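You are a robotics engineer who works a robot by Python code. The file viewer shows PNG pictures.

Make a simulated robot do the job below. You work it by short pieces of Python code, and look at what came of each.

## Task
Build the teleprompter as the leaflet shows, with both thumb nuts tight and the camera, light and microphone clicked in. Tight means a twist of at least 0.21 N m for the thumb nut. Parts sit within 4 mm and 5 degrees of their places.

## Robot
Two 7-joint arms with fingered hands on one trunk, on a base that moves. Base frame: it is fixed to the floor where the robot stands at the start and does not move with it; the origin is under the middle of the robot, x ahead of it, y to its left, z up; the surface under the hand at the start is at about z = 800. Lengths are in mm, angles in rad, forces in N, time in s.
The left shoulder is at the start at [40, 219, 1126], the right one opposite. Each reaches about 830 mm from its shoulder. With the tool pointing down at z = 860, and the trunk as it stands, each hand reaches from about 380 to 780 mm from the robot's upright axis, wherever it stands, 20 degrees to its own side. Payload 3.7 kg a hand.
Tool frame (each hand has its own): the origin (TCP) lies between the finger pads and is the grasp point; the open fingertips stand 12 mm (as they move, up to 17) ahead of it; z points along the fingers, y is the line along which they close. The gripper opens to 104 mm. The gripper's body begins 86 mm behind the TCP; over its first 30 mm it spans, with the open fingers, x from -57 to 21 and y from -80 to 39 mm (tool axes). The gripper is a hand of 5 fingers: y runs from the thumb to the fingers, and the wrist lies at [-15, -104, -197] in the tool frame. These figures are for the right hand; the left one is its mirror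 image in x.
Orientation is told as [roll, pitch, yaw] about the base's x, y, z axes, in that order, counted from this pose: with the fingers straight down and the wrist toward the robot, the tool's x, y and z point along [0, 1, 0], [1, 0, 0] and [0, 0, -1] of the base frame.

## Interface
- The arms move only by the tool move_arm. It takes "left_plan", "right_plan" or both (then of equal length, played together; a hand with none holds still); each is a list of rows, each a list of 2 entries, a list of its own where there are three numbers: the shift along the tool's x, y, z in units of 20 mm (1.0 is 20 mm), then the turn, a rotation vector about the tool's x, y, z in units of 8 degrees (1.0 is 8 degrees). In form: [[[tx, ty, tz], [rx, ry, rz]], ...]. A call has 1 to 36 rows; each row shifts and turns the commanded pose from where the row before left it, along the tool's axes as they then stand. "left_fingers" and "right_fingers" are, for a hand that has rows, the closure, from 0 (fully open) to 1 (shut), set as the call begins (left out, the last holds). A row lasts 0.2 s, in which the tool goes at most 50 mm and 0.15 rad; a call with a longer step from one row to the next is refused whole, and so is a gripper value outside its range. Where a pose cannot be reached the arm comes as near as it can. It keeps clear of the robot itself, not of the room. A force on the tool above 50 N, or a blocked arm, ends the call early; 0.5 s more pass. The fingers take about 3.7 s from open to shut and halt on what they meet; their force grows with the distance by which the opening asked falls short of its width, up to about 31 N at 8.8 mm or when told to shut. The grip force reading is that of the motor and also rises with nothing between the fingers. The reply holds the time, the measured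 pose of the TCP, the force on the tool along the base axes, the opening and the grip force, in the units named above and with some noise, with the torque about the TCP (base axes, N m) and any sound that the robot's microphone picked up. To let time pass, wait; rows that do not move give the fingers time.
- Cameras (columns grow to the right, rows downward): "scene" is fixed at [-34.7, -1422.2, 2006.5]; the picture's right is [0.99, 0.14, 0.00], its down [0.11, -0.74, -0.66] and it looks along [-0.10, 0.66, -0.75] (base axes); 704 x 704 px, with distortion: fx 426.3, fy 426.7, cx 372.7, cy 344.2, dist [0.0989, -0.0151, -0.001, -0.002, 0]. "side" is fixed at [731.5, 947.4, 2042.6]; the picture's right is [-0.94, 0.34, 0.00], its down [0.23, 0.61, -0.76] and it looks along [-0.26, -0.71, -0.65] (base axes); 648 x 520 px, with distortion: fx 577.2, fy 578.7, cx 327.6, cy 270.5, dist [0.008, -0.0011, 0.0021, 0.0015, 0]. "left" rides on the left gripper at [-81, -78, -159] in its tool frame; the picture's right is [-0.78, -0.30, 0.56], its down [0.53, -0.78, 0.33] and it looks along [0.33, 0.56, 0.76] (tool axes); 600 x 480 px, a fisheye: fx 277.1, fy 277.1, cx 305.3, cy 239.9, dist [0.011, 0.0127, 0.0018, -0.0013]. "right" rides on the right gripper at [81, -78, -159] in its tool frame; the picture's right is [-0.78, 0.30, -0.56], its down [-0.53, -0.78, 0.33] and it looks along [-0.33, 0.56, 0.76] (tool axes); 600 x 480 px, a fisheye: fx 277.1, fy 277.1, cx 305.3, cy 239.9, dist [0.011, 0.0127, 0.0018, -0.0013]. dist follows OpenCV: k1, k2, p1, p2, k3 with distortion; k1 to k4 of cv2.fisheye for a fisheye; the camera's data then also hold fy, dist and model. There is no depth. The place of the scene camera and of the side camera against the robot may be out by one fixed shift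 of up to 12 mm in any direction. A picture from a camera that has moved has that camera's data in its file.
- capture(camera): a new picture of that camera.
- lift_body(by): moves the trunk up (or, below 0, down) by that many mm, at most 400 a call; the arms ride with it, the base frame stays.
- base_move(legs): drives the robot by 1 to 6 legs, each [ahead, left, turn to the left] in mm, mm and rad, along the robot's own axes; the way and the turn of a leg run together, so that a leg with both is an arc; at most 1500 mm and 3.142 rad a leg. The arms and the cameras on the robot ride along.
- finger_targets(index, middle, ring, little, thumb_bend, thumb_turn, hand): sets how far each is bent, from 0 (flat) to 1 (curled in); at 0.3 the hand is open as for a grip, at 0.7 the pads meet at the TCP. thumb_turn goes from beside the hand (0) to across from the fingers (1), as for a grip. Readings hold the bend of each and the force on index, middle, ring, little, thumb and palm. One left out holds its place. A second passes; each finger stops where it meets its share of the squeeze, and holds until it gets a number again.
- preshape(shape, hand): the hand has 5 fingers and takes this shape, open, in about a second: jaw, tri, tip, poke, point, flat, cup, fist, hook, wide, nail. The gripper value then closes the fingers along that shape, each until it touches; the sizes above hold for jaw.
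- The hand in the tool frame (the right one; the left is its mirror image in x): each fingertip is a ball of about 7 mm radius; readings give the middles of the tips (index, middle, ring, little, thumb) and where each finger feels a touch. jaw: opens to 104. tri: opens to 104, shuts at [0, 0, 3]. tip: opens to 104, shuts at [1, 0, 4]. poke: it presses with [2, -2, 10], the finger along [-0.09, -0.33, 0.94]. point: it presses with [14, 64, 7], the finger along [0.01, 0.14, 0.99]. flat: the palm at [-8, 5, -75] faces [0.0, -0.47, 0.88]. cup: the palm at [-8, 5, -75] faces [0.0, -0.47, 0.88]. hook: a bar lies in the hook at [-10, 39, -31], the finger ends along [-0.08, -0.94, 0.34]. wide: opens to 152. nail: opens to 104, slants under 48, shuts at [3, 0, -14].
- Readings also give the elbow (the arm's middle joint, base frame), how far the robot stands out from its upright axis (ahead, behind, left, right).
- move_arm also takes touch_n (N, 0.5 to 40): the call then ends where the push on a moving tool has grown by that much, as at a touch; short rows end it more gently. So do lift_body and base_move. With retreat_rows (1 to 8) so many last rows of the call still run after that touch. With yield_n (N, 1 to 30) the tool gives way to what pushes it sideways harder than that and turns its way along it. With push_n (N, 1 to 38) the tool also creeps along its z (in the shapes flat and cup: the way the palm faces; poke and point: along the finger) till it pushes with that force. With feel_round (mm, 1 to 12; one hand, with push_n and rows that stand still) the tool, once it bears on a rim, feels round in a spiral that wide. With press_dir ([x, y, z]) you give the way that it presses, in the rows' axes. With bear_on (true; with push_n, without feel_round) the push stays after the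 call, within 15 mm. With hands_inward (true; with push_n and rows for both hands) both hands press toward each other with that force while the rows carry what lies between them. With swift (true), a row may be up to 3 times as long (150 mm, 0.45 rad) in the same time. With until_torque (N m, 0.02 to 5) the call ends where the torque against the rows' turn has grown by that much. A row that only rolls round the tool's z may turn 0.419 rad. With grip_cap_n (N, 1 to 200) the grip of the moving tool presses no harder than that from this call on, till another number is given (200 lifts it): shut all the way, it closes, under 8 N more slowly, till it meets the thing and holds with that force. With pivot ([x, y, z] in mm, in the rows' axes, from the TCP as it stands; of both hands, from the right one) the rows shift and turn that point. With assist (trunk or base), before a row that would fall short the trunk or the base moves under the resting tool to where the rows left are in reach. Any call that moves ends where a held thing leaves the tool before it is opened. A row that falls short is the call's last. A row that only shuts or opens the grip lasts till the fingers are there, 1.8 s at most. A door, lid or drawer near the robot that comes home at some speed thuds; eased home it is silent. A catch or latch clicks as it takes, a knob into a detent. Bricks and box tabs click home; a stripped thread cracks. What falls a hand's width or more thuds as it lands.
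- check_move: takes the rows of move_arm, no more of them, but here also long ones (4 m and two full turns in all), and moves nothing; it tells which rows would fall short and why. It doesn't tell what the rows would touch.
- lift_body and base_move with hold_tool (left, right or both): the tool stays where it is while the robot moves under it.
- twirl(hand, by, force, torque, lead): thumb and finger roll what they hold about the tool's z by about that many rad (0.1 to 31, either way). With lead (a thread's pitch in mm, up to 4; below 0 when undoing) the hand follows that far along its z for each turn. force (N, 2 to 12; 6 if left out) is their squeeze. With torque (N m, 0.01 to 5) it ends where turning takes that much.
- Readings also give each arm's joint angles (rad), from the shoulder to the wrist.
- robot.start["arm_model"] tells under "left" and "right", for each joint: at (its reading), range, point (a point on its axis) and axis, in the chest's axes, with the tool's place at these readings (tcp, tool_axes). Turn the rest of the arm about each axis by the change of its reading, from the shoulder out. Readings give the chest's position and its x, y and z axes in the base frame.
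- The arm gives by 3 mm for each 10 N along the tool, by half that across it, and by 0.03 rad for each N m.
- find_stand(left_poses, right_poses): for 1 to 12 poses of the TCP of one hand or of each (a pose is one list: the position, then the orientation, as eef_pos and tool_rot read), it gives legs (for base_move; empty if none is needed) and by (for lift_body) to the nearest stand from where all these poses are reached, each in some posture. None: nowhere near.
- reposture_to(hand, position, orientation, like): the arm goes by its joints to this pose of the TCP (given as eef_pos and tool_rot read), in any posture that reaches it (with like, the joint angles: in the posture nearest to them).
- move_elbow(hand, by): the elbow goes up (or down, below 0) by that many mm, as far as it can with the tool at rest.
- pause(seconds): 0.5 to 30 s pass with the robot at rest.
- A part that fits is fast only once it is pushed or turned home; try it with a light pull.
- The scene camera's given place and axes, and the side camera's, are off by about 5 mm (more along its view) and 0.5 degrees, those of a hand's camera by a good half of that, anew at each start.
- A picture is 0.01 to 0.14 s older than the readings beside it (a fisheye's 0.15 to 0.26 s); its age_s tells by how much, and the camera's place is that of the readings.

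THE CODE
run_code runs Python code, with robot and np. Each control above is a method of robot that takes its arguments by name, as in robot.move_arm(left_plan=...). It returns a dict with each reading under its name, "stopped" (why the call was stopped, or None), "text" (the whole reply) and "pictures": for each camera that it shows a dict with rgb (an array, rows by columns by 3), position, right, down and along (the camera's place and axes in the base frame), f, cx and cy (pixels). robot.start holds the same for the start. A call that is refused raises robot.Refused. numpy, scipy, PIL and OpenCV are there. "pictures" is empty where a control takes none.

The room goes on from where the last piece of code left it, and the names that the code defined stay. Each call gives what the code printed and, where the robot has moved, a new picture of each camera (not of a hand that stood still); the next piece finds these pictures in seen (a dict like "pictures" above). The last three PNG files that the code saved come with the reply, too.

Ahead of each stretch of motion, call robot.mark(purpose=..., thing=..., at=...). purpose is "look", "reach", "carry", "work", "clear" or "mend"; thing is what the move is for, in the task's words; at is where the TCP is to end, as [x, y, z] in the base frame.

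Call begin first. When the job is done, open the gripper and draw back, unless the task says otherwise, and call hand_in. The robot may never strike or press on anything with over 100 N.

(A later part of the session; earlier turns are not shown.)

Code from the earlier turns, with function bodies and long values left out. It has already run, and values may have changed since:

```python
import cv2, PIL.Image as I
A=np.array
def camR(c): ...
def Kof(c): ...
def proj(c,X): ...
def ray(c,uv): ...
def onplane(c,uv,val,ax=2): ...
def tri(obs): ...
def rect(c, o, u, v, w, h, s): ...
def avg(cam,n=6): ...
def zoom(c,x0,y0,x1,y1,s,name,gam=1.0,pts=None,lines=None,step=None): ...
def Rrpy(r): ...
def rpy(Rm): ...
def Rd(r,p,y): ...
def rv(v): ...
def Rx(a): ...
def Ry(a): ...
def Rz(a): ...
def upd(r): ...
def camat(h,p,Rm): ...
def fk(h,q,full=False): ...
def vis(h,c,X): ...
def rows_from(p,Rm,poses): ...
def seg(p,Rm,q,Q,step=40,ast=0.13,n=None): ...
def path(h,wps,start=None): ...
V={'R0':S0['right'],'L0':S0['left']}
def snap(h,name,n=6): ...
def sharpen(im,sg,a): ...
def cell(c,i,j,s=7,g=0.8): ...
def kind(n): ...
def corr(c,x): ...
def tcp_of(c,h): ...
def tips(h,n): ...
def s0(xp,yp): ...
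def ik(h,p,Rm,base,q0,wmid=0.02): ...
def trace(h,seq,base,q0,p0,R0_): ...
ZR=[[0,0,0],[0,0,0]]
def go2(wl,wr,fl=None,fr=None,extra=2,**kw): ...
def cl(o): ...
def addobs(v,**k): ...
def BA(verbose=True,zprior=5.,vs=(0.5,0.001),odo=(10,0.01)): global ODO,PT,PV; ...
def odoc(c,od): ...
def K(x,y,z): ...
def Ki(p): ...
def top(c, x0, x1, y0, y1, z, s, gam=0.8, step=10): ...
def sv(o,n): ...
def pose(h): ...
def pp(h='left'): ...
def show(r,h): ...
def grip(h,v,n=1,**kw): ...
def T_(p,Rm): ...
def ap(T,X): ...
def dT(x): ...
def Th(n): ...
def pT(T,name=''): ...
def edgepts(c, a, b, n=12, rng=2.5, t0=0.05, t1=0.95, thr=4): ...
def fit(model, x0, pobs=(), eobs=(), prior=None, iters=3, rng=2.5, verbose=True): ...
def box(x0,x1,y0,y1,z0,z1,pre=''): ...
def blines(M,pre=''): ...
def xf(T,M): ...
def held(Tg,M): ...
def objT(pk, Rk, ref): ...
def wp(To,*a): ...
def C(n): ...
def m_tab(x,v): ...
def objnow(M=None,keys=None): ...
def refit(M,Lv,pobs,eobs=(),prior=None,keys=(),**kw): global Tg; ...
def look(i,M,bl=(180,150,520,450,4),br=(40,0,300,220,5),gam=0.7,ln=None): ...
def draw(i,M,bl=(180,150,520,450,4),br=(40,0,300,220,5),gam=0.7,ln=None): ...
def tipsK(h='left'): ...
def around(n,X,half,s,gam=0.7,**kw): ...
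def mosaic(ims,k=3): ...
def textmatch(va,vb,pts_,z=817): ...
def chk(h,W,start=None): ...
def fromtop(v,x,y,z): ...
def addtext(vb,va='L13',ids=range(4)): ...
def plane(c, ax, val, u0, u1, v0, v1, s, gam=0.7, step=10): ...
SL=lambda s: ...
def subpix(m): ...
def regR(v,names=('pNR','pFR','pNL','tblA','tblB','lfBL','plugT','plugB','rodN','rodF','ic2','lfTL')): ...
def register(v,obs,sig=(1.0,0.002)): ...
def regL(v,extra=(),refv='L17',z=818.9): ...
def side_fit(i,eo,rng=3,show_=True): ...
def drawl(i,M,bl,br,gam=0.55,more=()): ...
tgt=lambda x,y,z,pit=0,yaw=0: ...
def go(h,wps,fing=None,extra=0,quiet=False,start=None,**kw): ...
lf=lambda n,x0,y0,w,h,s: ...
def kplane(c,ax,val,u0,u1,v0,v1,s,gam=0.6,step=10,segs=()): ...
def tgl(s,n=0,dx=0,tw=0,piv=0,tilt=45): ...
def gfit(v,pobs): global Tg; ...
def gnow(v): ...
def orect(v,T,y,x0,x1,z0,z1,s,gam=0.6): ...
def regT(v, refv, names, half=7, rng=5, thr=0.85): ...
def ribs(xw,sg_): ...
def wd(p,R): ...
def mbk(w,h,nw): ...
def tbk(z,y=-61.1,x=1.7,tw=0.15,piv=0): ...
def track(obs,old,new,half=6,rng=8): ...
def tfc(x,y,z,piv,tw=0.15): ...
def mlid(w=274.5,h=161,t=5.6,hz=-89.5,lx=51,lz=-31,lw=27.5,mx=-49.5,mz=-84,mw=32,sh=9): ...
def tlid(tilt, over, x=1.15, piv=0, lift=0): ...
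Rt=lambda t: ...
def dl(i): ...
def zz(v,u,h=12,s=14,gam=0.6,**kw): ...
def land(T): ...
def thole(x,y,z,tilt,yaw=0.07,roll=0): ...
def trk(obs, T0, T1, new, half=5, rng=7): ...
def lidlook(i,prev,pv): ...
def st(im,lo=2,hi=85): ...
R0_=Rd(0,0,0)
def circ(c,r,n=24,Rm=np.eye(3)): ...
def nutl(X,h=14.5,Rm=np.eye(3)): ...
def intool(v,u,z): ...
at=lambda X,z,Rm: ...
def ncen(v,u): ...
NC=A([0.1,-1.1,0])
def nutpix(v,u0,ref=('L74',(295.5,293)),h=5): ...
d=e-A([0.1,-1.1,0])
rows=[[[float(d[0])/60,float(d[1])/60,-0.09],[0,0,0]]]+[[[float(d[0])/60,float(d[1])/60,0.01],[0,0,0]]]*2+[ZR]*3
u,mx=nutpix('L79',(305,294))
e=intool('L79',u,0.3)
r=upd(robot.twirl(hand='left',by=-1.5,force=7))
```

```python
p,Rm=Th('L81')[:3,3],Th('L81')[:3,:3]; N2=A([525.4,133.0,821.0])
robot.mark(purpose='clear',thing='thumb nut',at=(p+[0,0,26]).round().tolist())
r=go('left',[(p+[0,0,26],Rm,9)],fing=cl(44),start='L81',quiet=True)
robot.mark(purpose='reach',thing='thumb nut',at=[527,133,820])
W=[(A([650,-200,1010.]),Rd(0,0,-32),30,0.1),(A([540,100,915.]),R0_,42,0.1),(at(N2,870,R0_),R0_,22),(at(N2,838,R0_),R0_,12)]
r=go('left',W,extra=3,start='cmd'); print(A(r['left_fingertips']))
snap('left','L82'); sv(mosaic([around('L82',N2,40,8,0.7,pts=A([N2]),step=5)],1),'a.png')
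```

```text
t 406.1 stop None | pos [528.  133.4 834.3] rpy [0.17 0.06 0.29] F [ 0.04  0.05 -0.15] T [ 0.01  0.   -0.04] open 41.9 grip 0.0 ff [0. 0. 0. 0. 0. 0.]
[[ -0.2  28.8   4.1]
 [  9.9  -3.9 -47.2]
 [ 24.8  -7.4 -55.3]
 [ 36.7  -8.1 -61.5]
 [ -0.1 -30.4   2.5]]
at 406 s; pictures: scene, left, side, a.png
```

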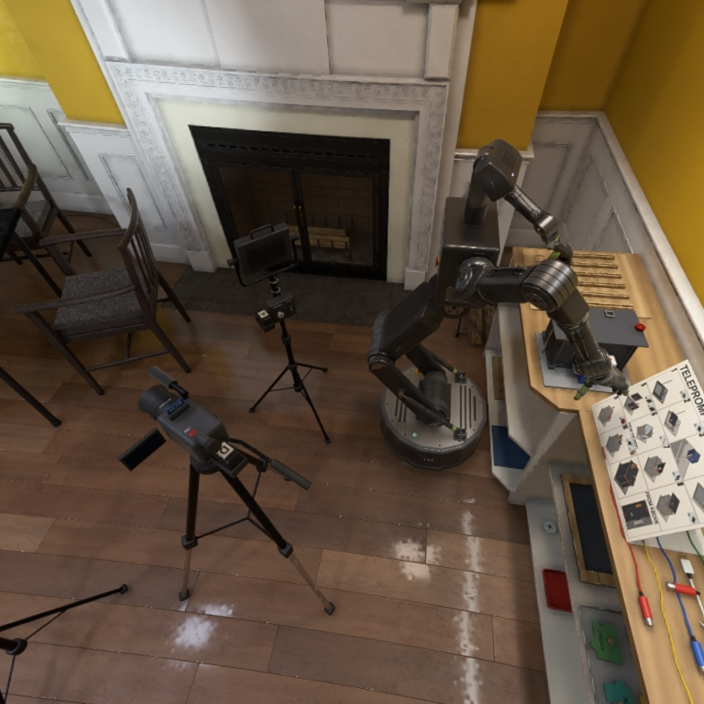

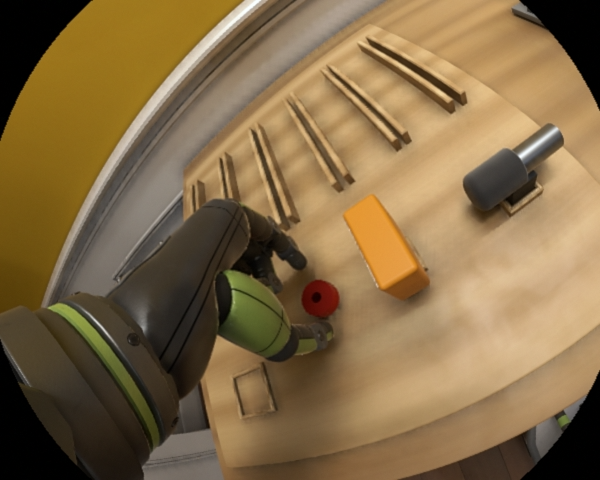

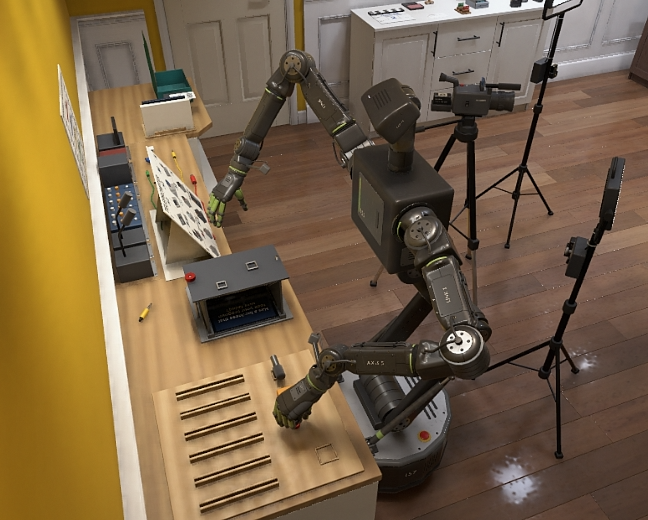

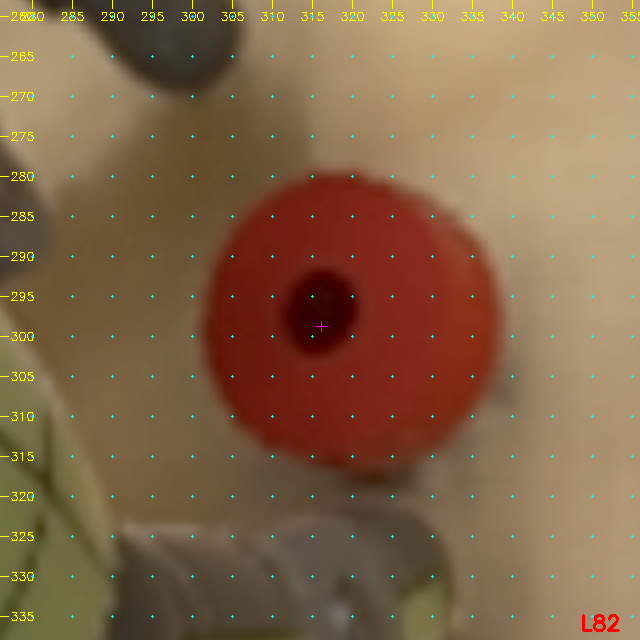

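```python
p,Rm=Th('L82')[:3,3],Th('L82')[:3,:3]; dz=p[2]-820.2; e=intool('L82',(316,297),dz-1); d=e-NC; print(dz,e)
r=upd(robot.move_arm(left_plan=[[[float(d[0])/60,float(d[1])/60,float(dz)/60],[0,0,0]]]*3+[ZR]*2,touch_n=3)); show(r,'left')
snap('left','L83'); u,mx=nutpix('L83',(305,294),('L69',(304.3,293.8))); e=intool('L83',u,-1); print(u,mx,e); d=e-NC
r=upd(robot.move_arm(left_plan=[[[float(d[0])/20,float(d[1])/20,0],[0,0,0]]]+[ZR]*6,left_fingers=1.0,grip_cap_n=14)); show(r,'left')
snap('left','L84'); u,mx=nutpix('L84',(305,294),('L69',(304.3,293.8))); print(u,mx,intool('L84',u,-1))
sv(mosaic([zz('L83',(312,297),40,8,0.5),zz('L84',(312,297),40,8,0.5)],2),'a.png')
RN=PT['rodN']+[1.3,0.5,0]; Ra=Rd(0,0,10)
def lean(yaw,a): return Rd(0,0,yaw)@Ry(a)
print(lean(-90,50).round(2))
p,Rm=Th('L84')[:3,3],Th('L84')[:3,:3]
W=[(p+[0,0,24],Rm,8),(p+[-3,-5,75],Rm,18),(A([470,-150,1010.]),Rd(0,0,6),36),(at(RN,1008,Ra)+[3,15,0],Ra,28),(at(RN,992,Ra),Ra,8)]
ok=chk('left',W+[(at(RN,978,Ra),Ra)]+[(at(RN,976,Rd(0,0,a)),Rd(0,0,a)) for a in (-35,-80,-125)]+[(at(RN,972,Ra),lean(a,50)) for a in (-125,-170)])
```

```text
15.481232169272062 [-0.23 -1.03 14.48]
t 407.3 stop None | pos [526.  131.4 820.3] rpy [ 0.17 -0.06  0.29] F [-0.13 -0.02 -0.08] T [-0.03 -0.02  0.03] open 41.9 grip 0.0 ff [0.  0.  0.  0.  0.1 0.1]
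[302.87 293.91] 0.9790538549423218 [ 1.35 -0.61 -1.  ]
t 409.2 stop None | pos [525.8 133.4 819.1] rpy [ 0.17 -0.06  0.29] F [-0.23  0.16  0.54] T [-0.01 -0.01  0.02] open 22.9 grip 14.3 ff [13.3  0.1  0.   0.  12.7  0. ]
    left_touch: [[-1.0, 15.3, 4.0], -, -, -, [-0.7, -11.3, 3.3]]
[303.2  289.68] 0.9644619822502136 [-0.03  2.21 -1.  ]
[[ 0.64  0.    0.77]
 [ 0.   -1.    0.  ]
 [ 0.77  0.   -0.64]]
every row is in reach
at 409 s; pictures: scene, left, side, a.png
```

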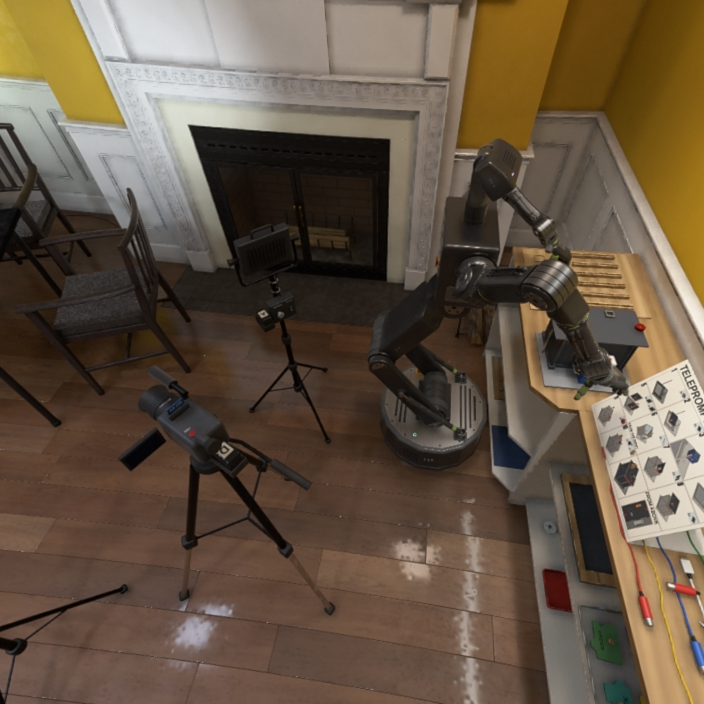

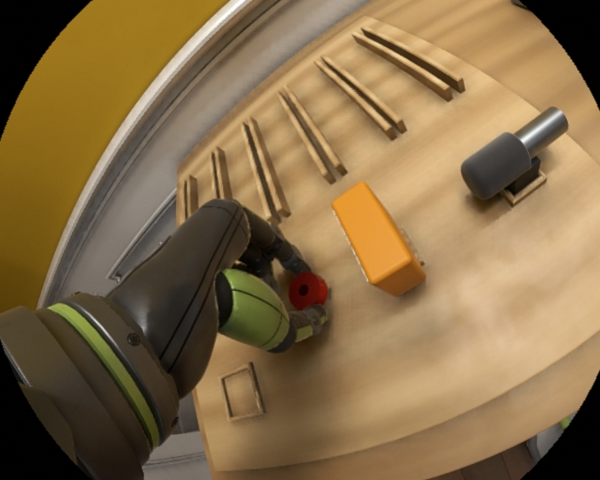

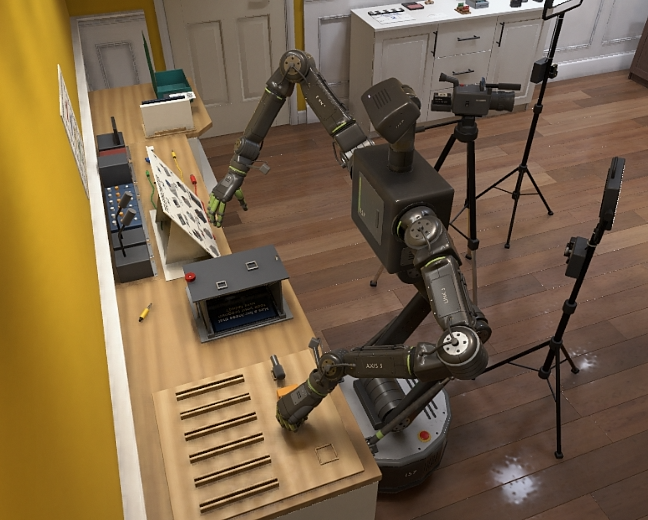

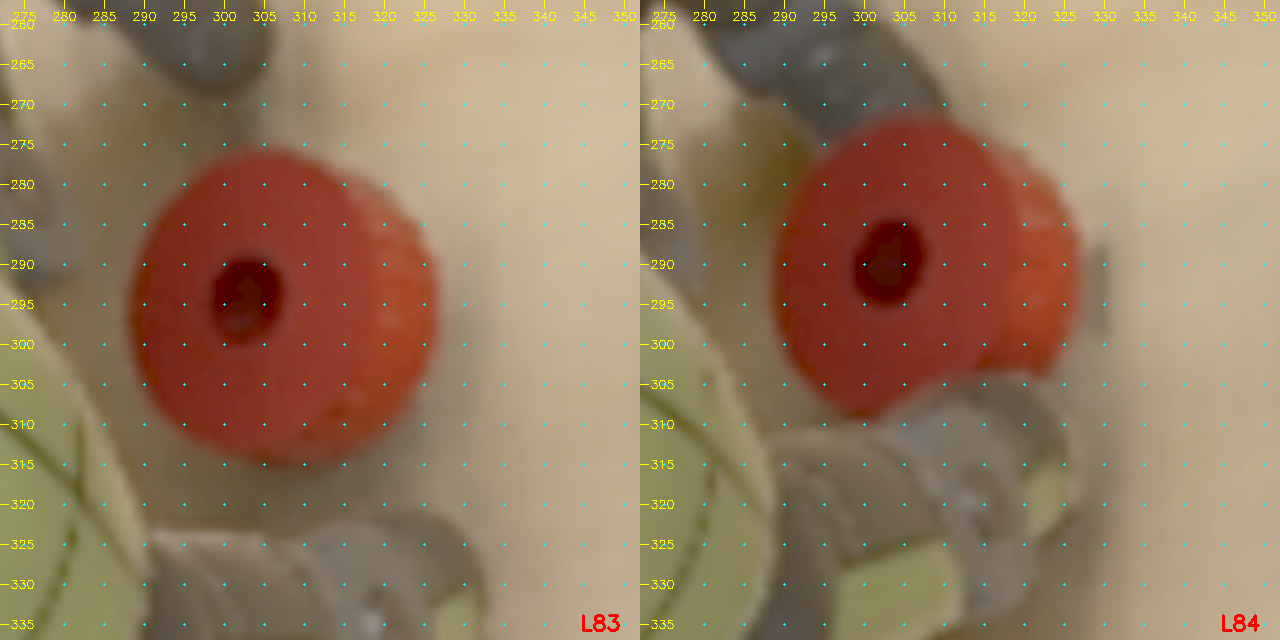

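```python
NC=A([-0.4,1.5,0])
W=[(p+[0,0,24],Rm,8),(p+[-3,-5,75],Rm,18),(A([470,-150,1010.]),Rd(0,0,6),36),(at(RN,1008,Ra)+[3,15,0],Ra,28),(at(RN,993,Ra),Ra,8)]
robot.mark(purpose='carry',thing='thumb nut',at=at(RN,978,Ra).round().tolist())
r=go('left',W,extra=3,start='L84')
RS=('tblA','tblB','lfBL','plugT','plugB','ic2','lfTL')
snap('left','L85'); snap('right','R85'); regR('R85',names=RS); regR('R81',names=RS)
u,mx=nutpix('L85',(303,290),('L69',(304.3,293.8))); e,X=ncen('L85',u); print(u,e,X,X-RN)
sv(mosaic([zz('L85',(312,297),40,8,0.5,pts=A([RN])),zz('R85',(72,28),25,12.8,0.7,pts=A([RN]),lines=nutl(X,12))],2),'a.png')
ks=['lNF','msk','dot','pFR','pNR','tblA','plugT','lFB']
sv(mosaic([zz('L85',proj(C('L85'),PT[k])[0],27 if k=='msk' else 9,6 if k=='msk' else 18,0.6,pts=A([PT[k]])) for k in ks],4),'b.png')
```

```text
t 415.5 stop None | pos [ 427.1 -326.8  994. ] rpy [-0.34 -0.11  9.85] F [-0.2   0.04 -0.26] T [ 0.05 -0.01  0.01] open 22.5 grip 13.7 ff [13.1  0.   0.1  0.  13.2  0. ]
    left_touch: [[0.1, 15.5, 3.9], -, -, -, [2.7, -11.9, 2.9]]
reg R85 7 [-0.59 -0.97  1.16] [-0.03 -0.    0.03] max res 0.3
reg R81 7 [-0.59  0.17  1.46] [ 0.04 -0.04  0.06] max res 0.3
[302.04 291.22] [ 1.29  1.62 -1.  ] [ 427.82 -324.51  996.24] [-1.87  2.9  23.3 ]
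at 415 s; pictures: scene, left, side, a.png, b.png
```

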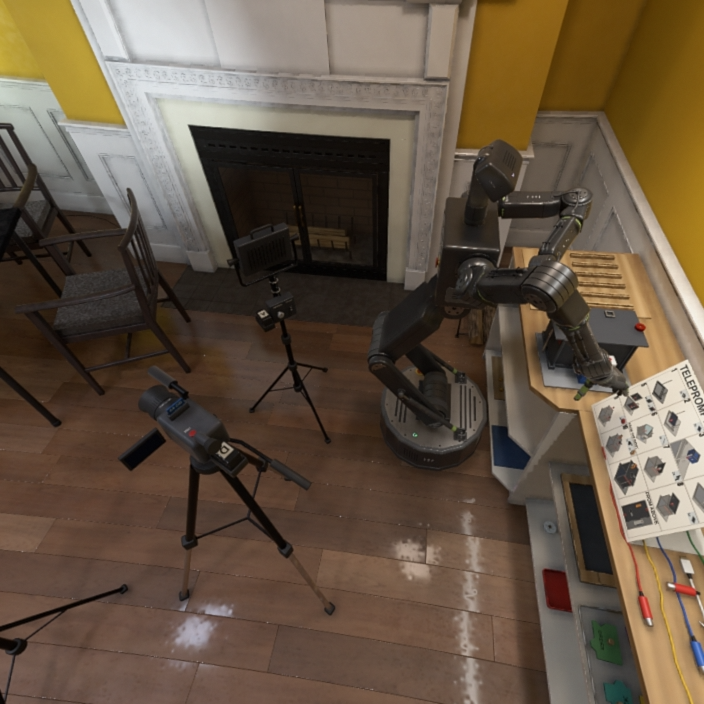

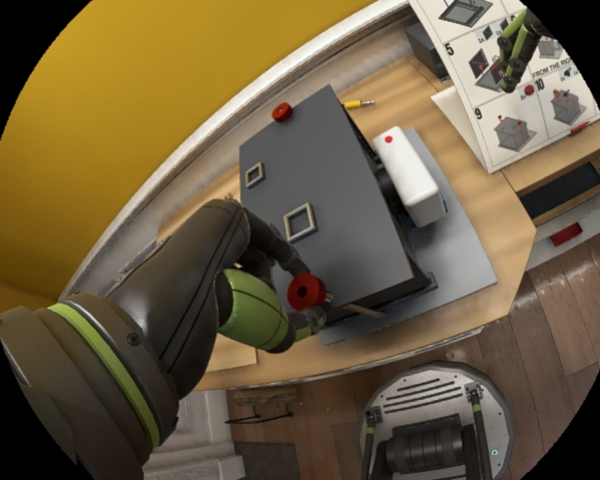

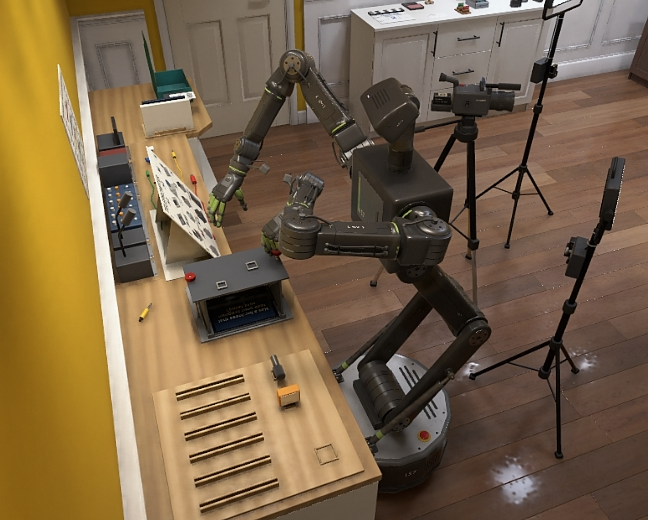

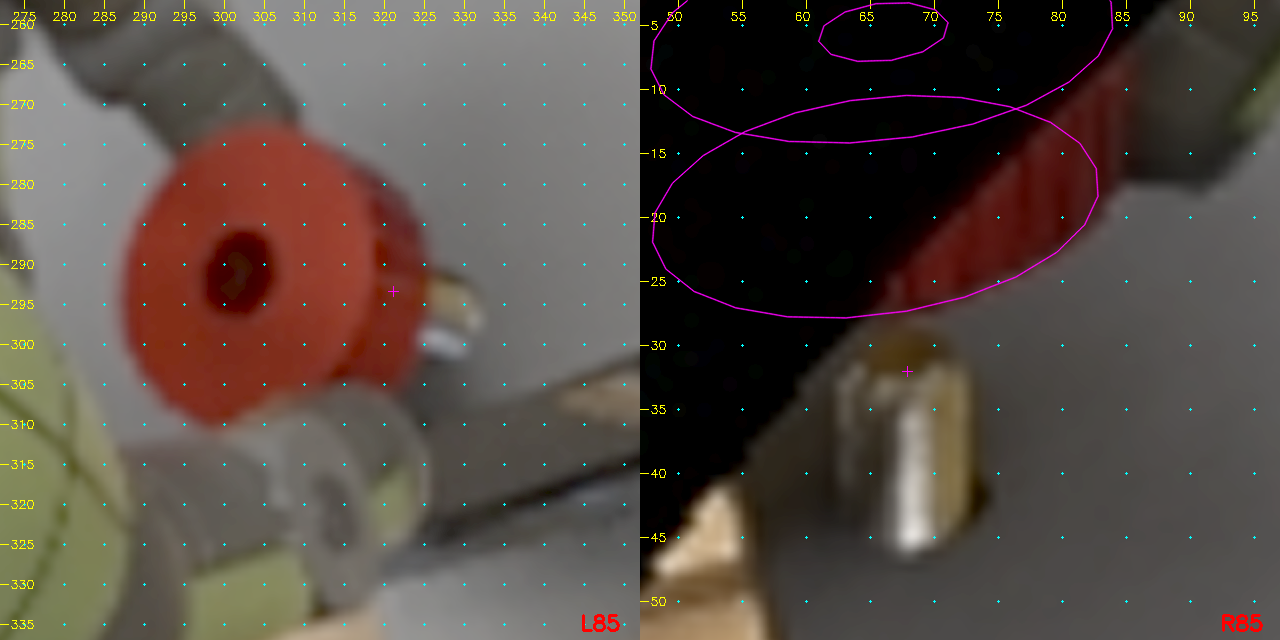

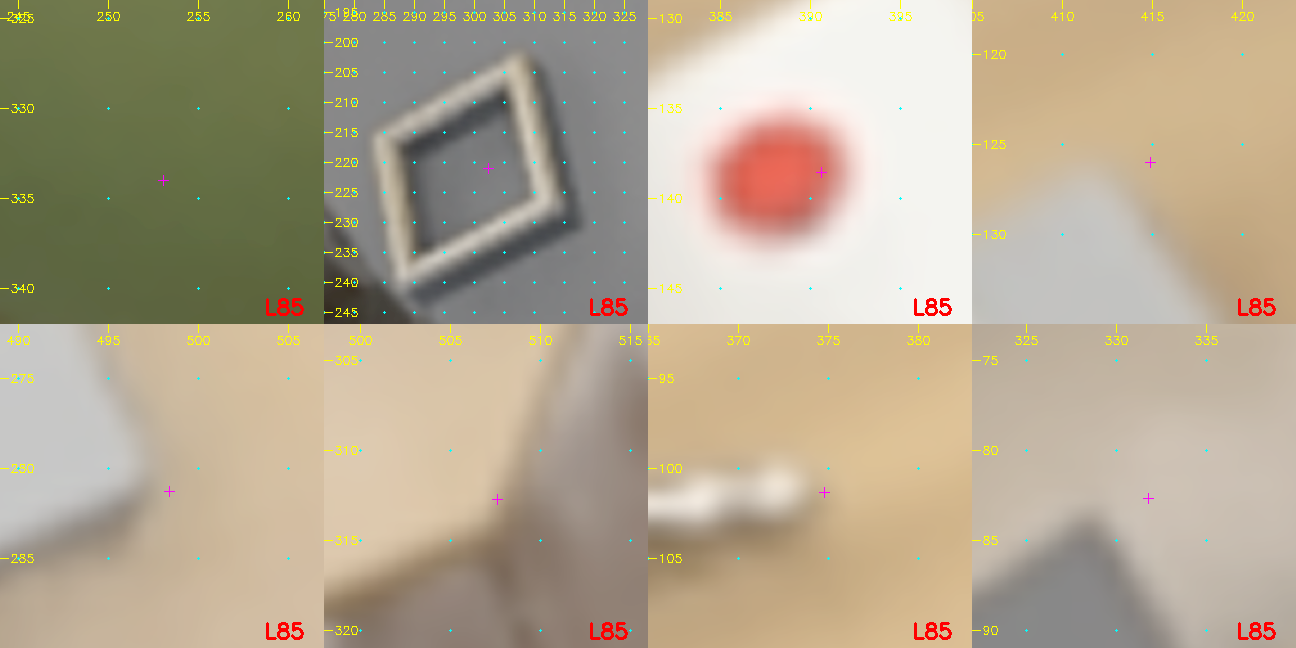

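```python
s_=intool('L85',(328,296.7),33.0); d=s_-e; print(s_,e,d)
r=upd(robot.move_arm(left_plan=[[[float(d[0])/40,float(d[1])/40,0.16],[0,0,0]]]*2+[[[0,0,0.07],[0,0,0]]]*9+[ZR]*2,touch_n=1.8)); show(r,'left')
snap('left','L86'); snap('right','R86')
sv(mosaic([zz('L86',(312,297),40,8,0.5),zz('R86',(72,28),25,12.8,0.7)],2),'a.png')
```

```text
[-1.65  2.01 33.  ] [ 1.29  1.62 -1.  ] [-2.94  0.39 34.  ]
t 418.0 stop stopped in row 10 (left hand): the force on the tool changed by as much as was asked; the commanded pose now lies on the row's line, as far along as the tool got | pos [ 429.9 -328.1  977.9] rpy [-0.23 -0.17  9.85] F [-0.1  1.9  1. ] T [-0.01 -0.01  0.  ] open 22.7 grip 13.9 ff [12.7  0.1  0.1  0.  12.8  0. ]
    left_touch: [[0.0, 14.3, 3.6], -, -, -, [0.8, -12.4, 3.3]]
    stopped in row 10 (left hand): the force on the tool changed by as much as was asked; the commanded pose now lies on the row's line, as far along as the tool got
at 418 s; pictures: scene, left, side, a.png
```

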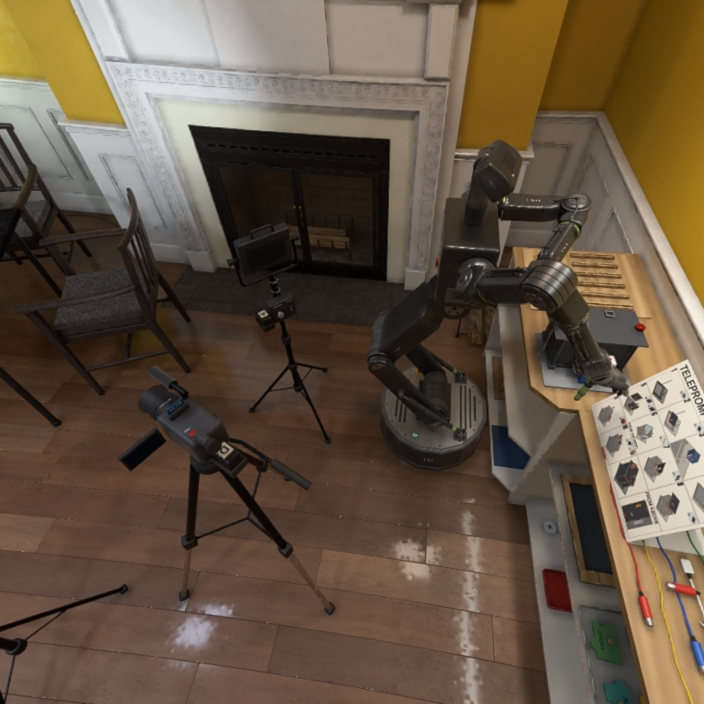

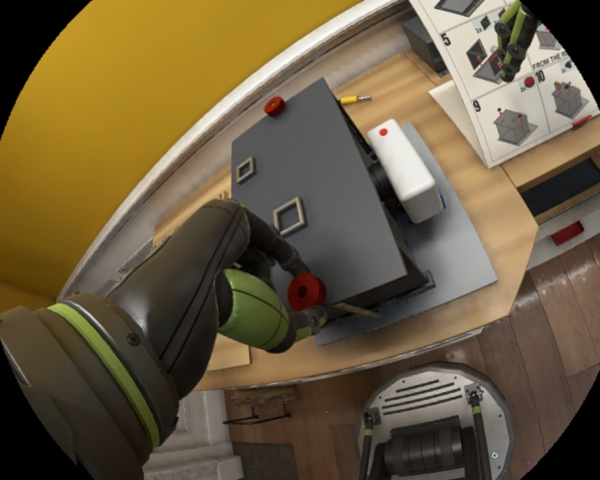

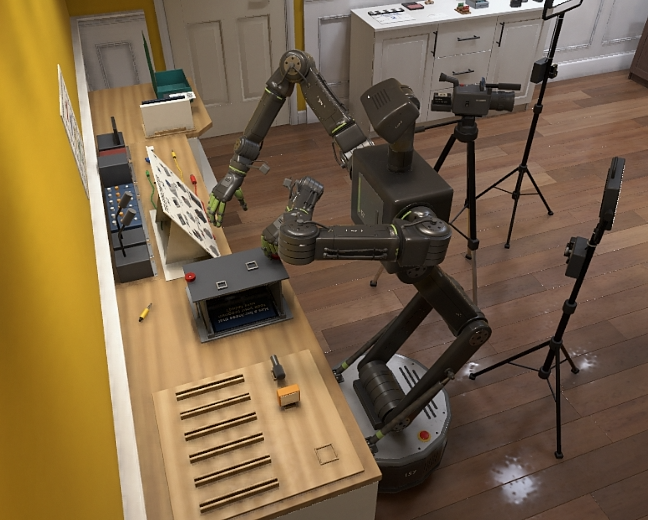

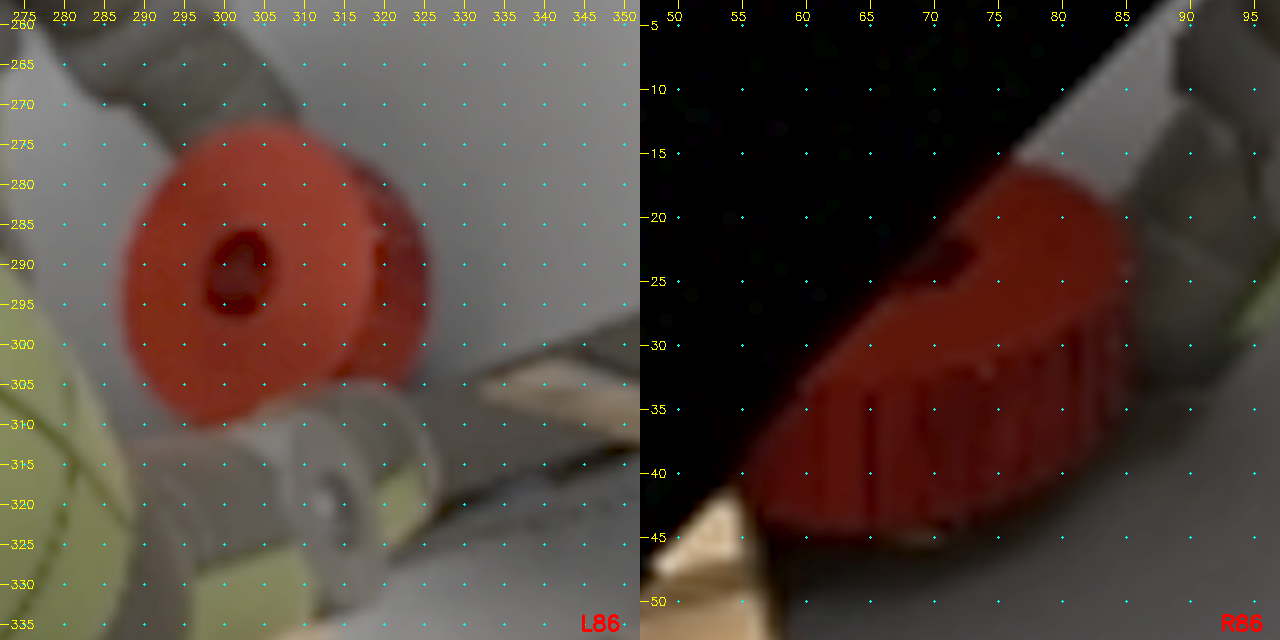

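```python
robot.mark(purpose='work',thing='thumb nut',at=[round(RN[0]),round(RN[1]),974])
p,Rm=Th('L86')[:3,3],Th('L86')[:3,:3]
rows=rows_from(p,Rm,[(p+[0,1.1,0],Rm)])+[ZR]+[[[0,0,0],[0,0,1.4]]]*12+[ZR]*2
r=upd(robot.move_arm(left_plan=rows,push_n=2.2,pivot=[0.3,0.9,0],until_torque=0.15)); show(r,'left')
snap('left','L87'); snap('right','R87')
u,mx=nutpix('L87',(303,291),('L69',(304.3,293.8))); print(u,mx,intool('L87',u,-2.5))
sv(mosaic([zz('L87',(312,297),40,8,0.5),zz('R87',(72,28),25,12.8,0.7)],2),'a.png')
```

```text
t 421.4 stop None | pos [ 430.1 -326.7  978.4] rpy [   0.29    0.   -124.5 ] F [0.9  1.56 2.37] T [-0.01 -0.02  0.04] open 22.7 grip 14.2 ff [12.7  0.1  0.   0.  13.6  0.1]
    left_touch: [[-0.2, 14.6, 4.0], -, -, -, [0.5, -12.8, 2.7]]
[304.27 289.42] 0.7791498899459839 [-1.73  1.18 -2.5 ]
at 421 s; pictures: scene, left, side, a.png
```

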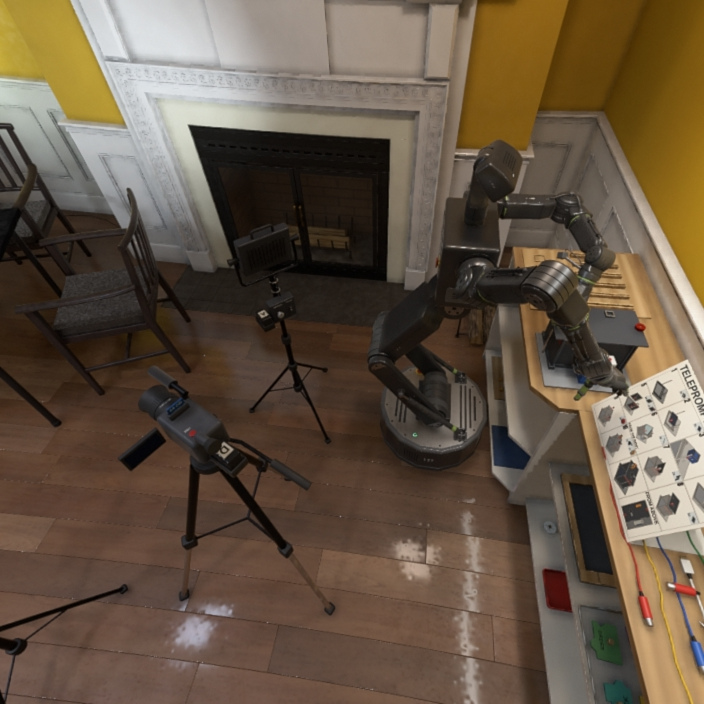

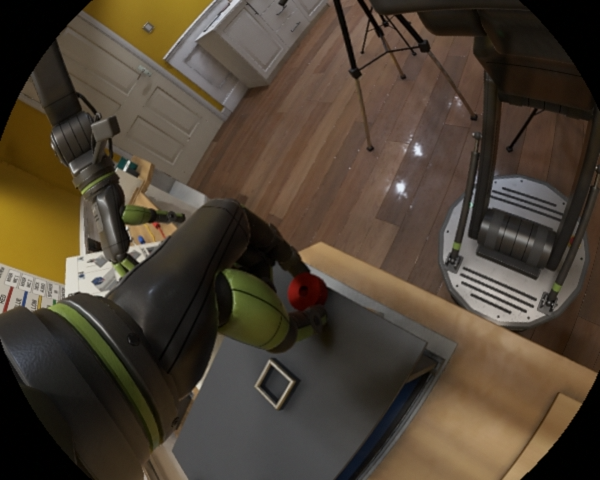

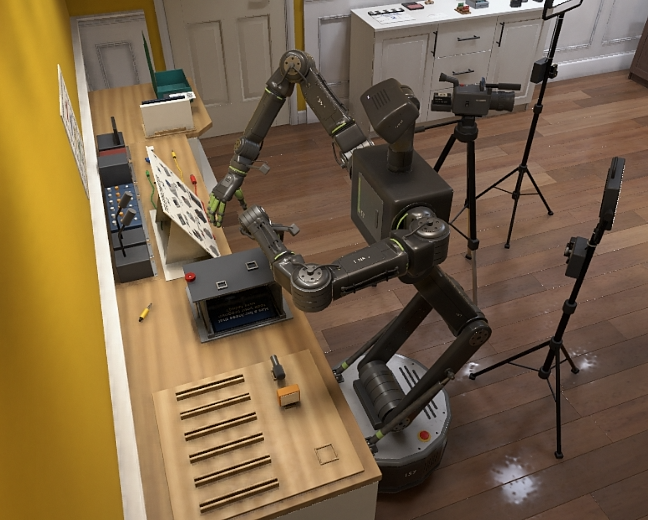

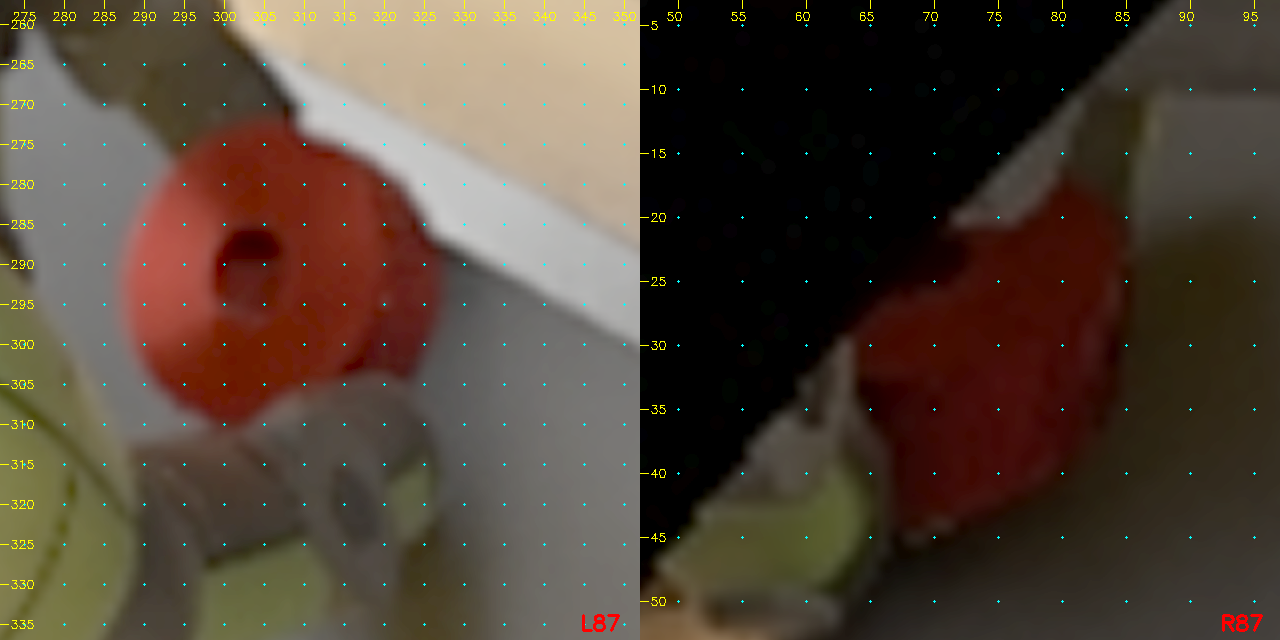

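```python
import inspect
robot.mark(purpose="work",thing="near thumb nut",at=[430,-327,975])
r=upd(robot.twirl(hand='left',by=6.3,force=6,lead=1.5)); show(r,'left')
snap('left','L88'); snap('right','R88')
sv(np.hstack([around('R87',[430,-327,968],50,7),around('R88',[430,-327,968],50,7)]),'a.png')
```

```text
t 443.8 stop None | pos [ 429.7 -327.2  975.8] rpy [   0.29    0.11 -124.45] F [ 0.2  0.2 -0.3] T [ 0.    0.02 -0.03] open 31.8 grip 0.0 ff [0.1 0.  0.1 0.  0.  0. ]
    fingers rolled: 6.283
    strokes: 11
at 444 s; pictures: scene, left, side, a.png
```

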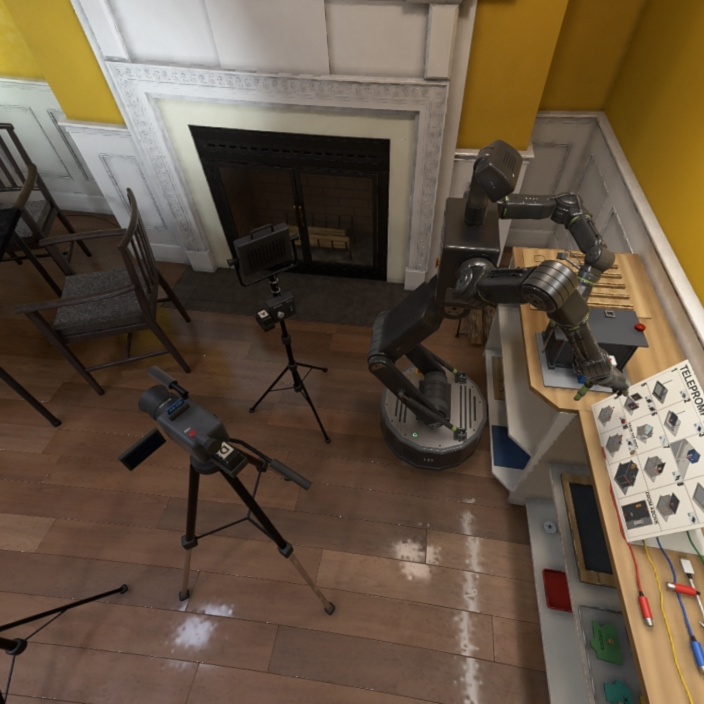

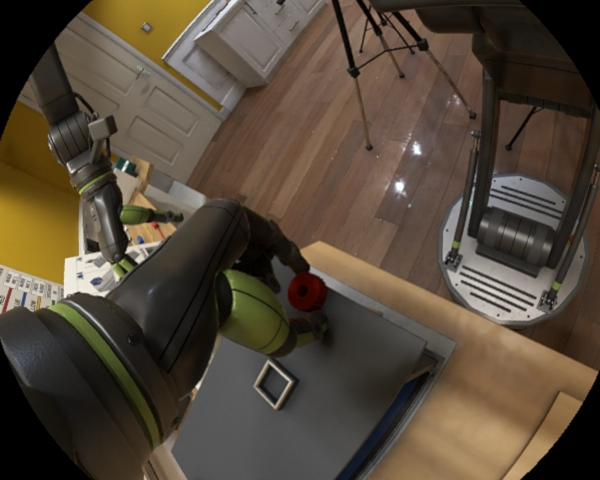

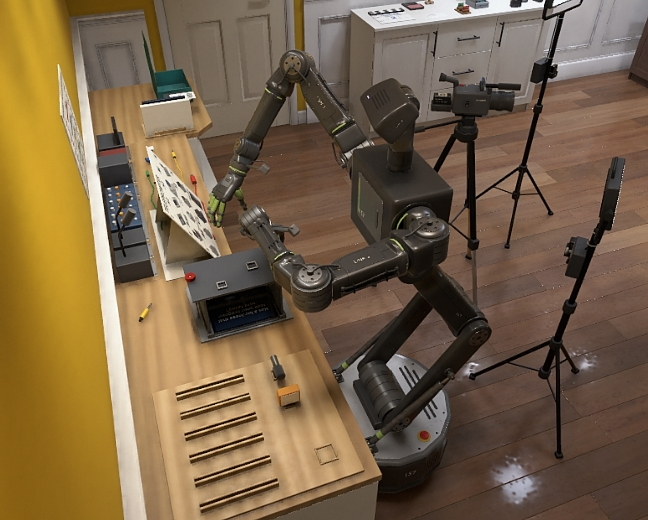

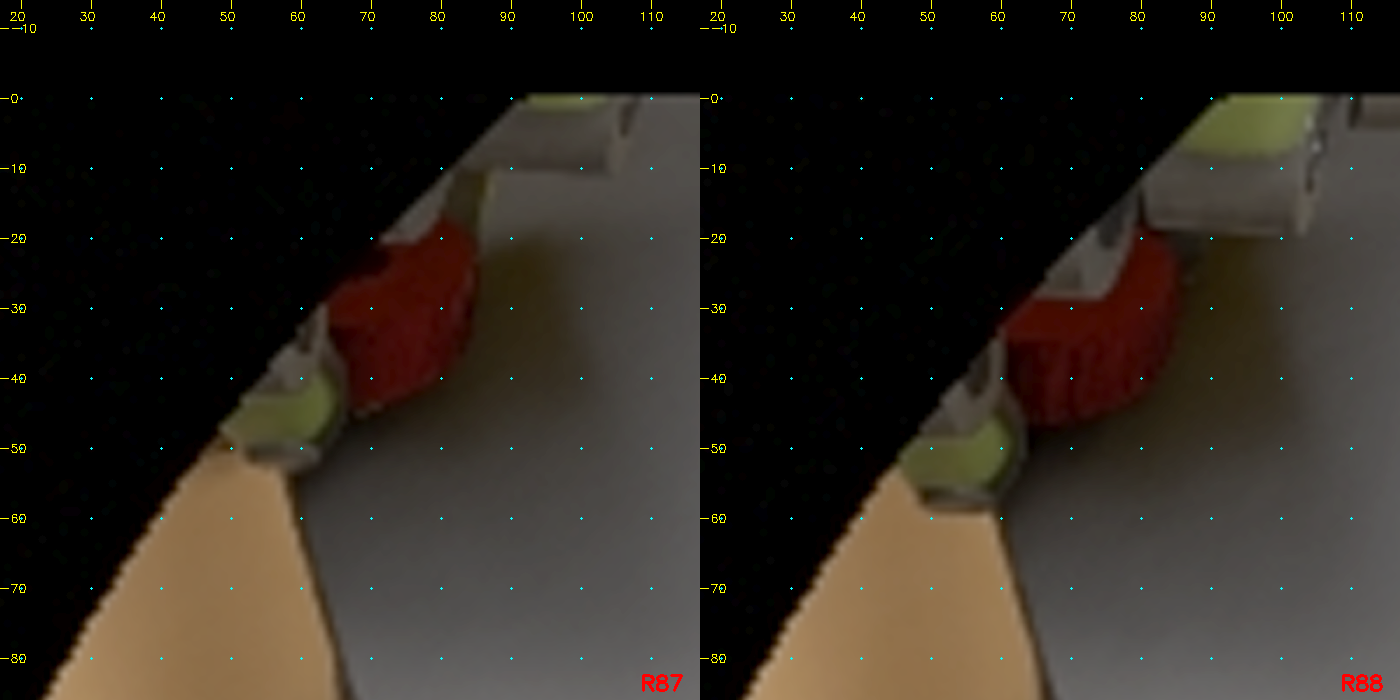

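```python
r=upd(robot.twirl(hand='left',by=8.0,force=6,lead=0.5,torque=0.08)); show(r,'left')
snap('left','L89'); snap('right','R89')
sv(mosaic([around('R88',[430,-327,968],35,7),around('R89',[430,-327,968],35,7),around('R89',[683,-324,968],35,7),around('L87',[430,-327,976],35,7,0.5),around('L88',[430,-327,976],35,7,0.5),around('L89',[430,-327,976],35,7,0.5)]),'a.png')
```

```text
t 474.3 stop None | pos [ 430.9 -327.2  974.8] rpy [   0.29    0.11 -124.45] F [-0.61 -0.71 -0.1 ] T [ 0.01  0.01 -0.02] open 34.1 grip 0.0 ff [0. 0. 0. 0. 0. 0.]
    fingers rolled: 7.959
    strokes: 14
at 474 s; pictures: scene, side, a.png
```

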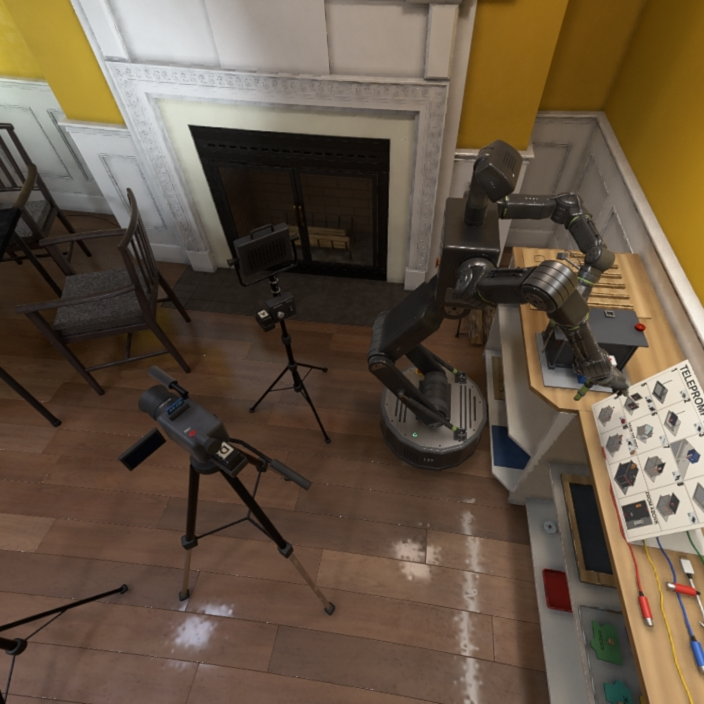

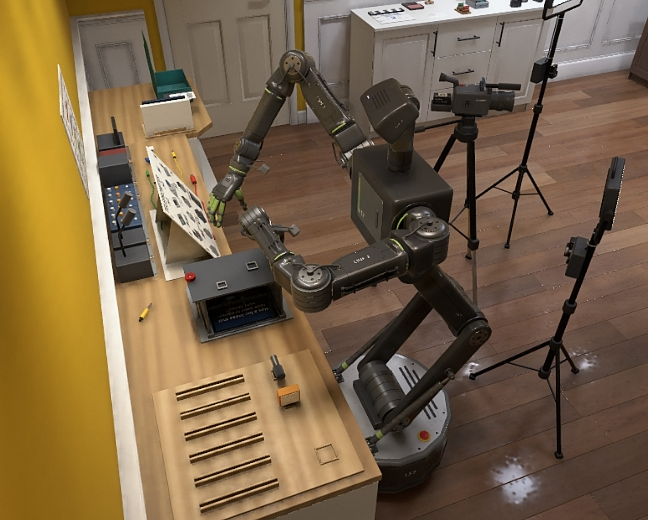

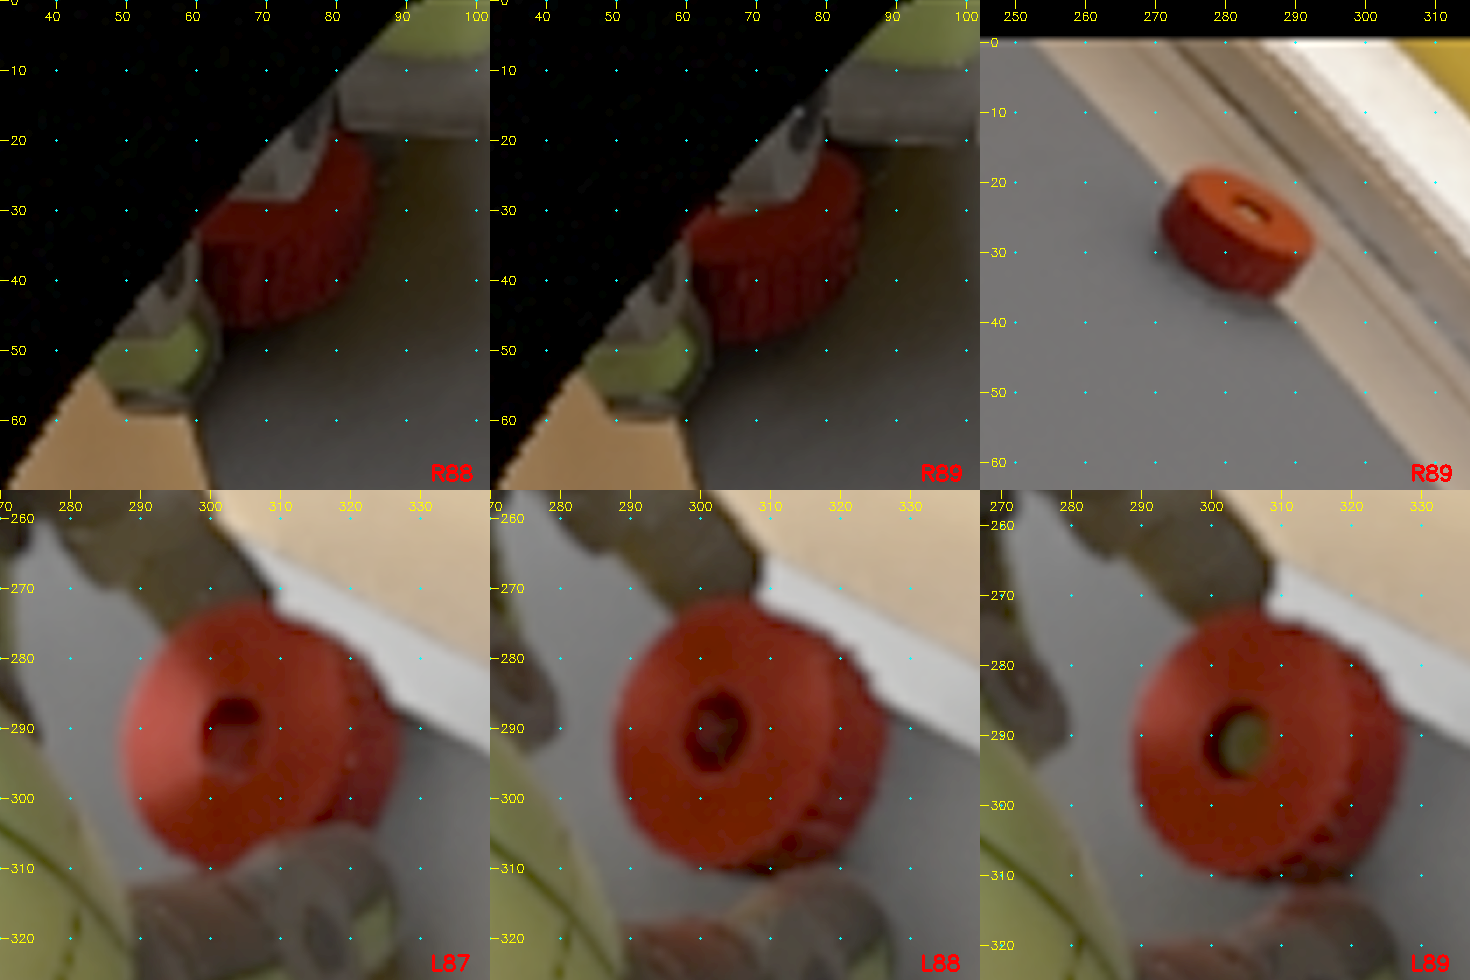

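```python
r=upd(robot.twirl(hand='left',by=6.0,force=6,lead=0.25,torque=0.08)); show(r,'left')
snap('left','L90'); snap('right','R90')
sv(mosaic([around('R89',[430,-327,968],35,7),around('R90',[430,-327,968],35,7),around('R90',[683,-324,968],35,7),around('L80',[683,-324,974],35,7,0.5),around('L89',[430,-327,976],35,7,0.5),around('L90',[430,-327,976],35,7,0.5)]),'a.png')
```

```text
t 491.2 stop the twist at the wrist rose to the torque asked for | pos [ 430.8 -327.2  974.9] rpy [   0.29    0.11 -124.45] F [-0.48 -0.95  0.18] T [ 0.03 -0.02 -0.01] open 29.3 grip 0.0 ff [0.1 0.  0.  0.  0.  0.1]
    fingers rolled: 4.241
    strokes: 7
    stopped: the twist at the wrist rose to the torque asked for
at 491 s; pictures: scene, left, side, a.png
```

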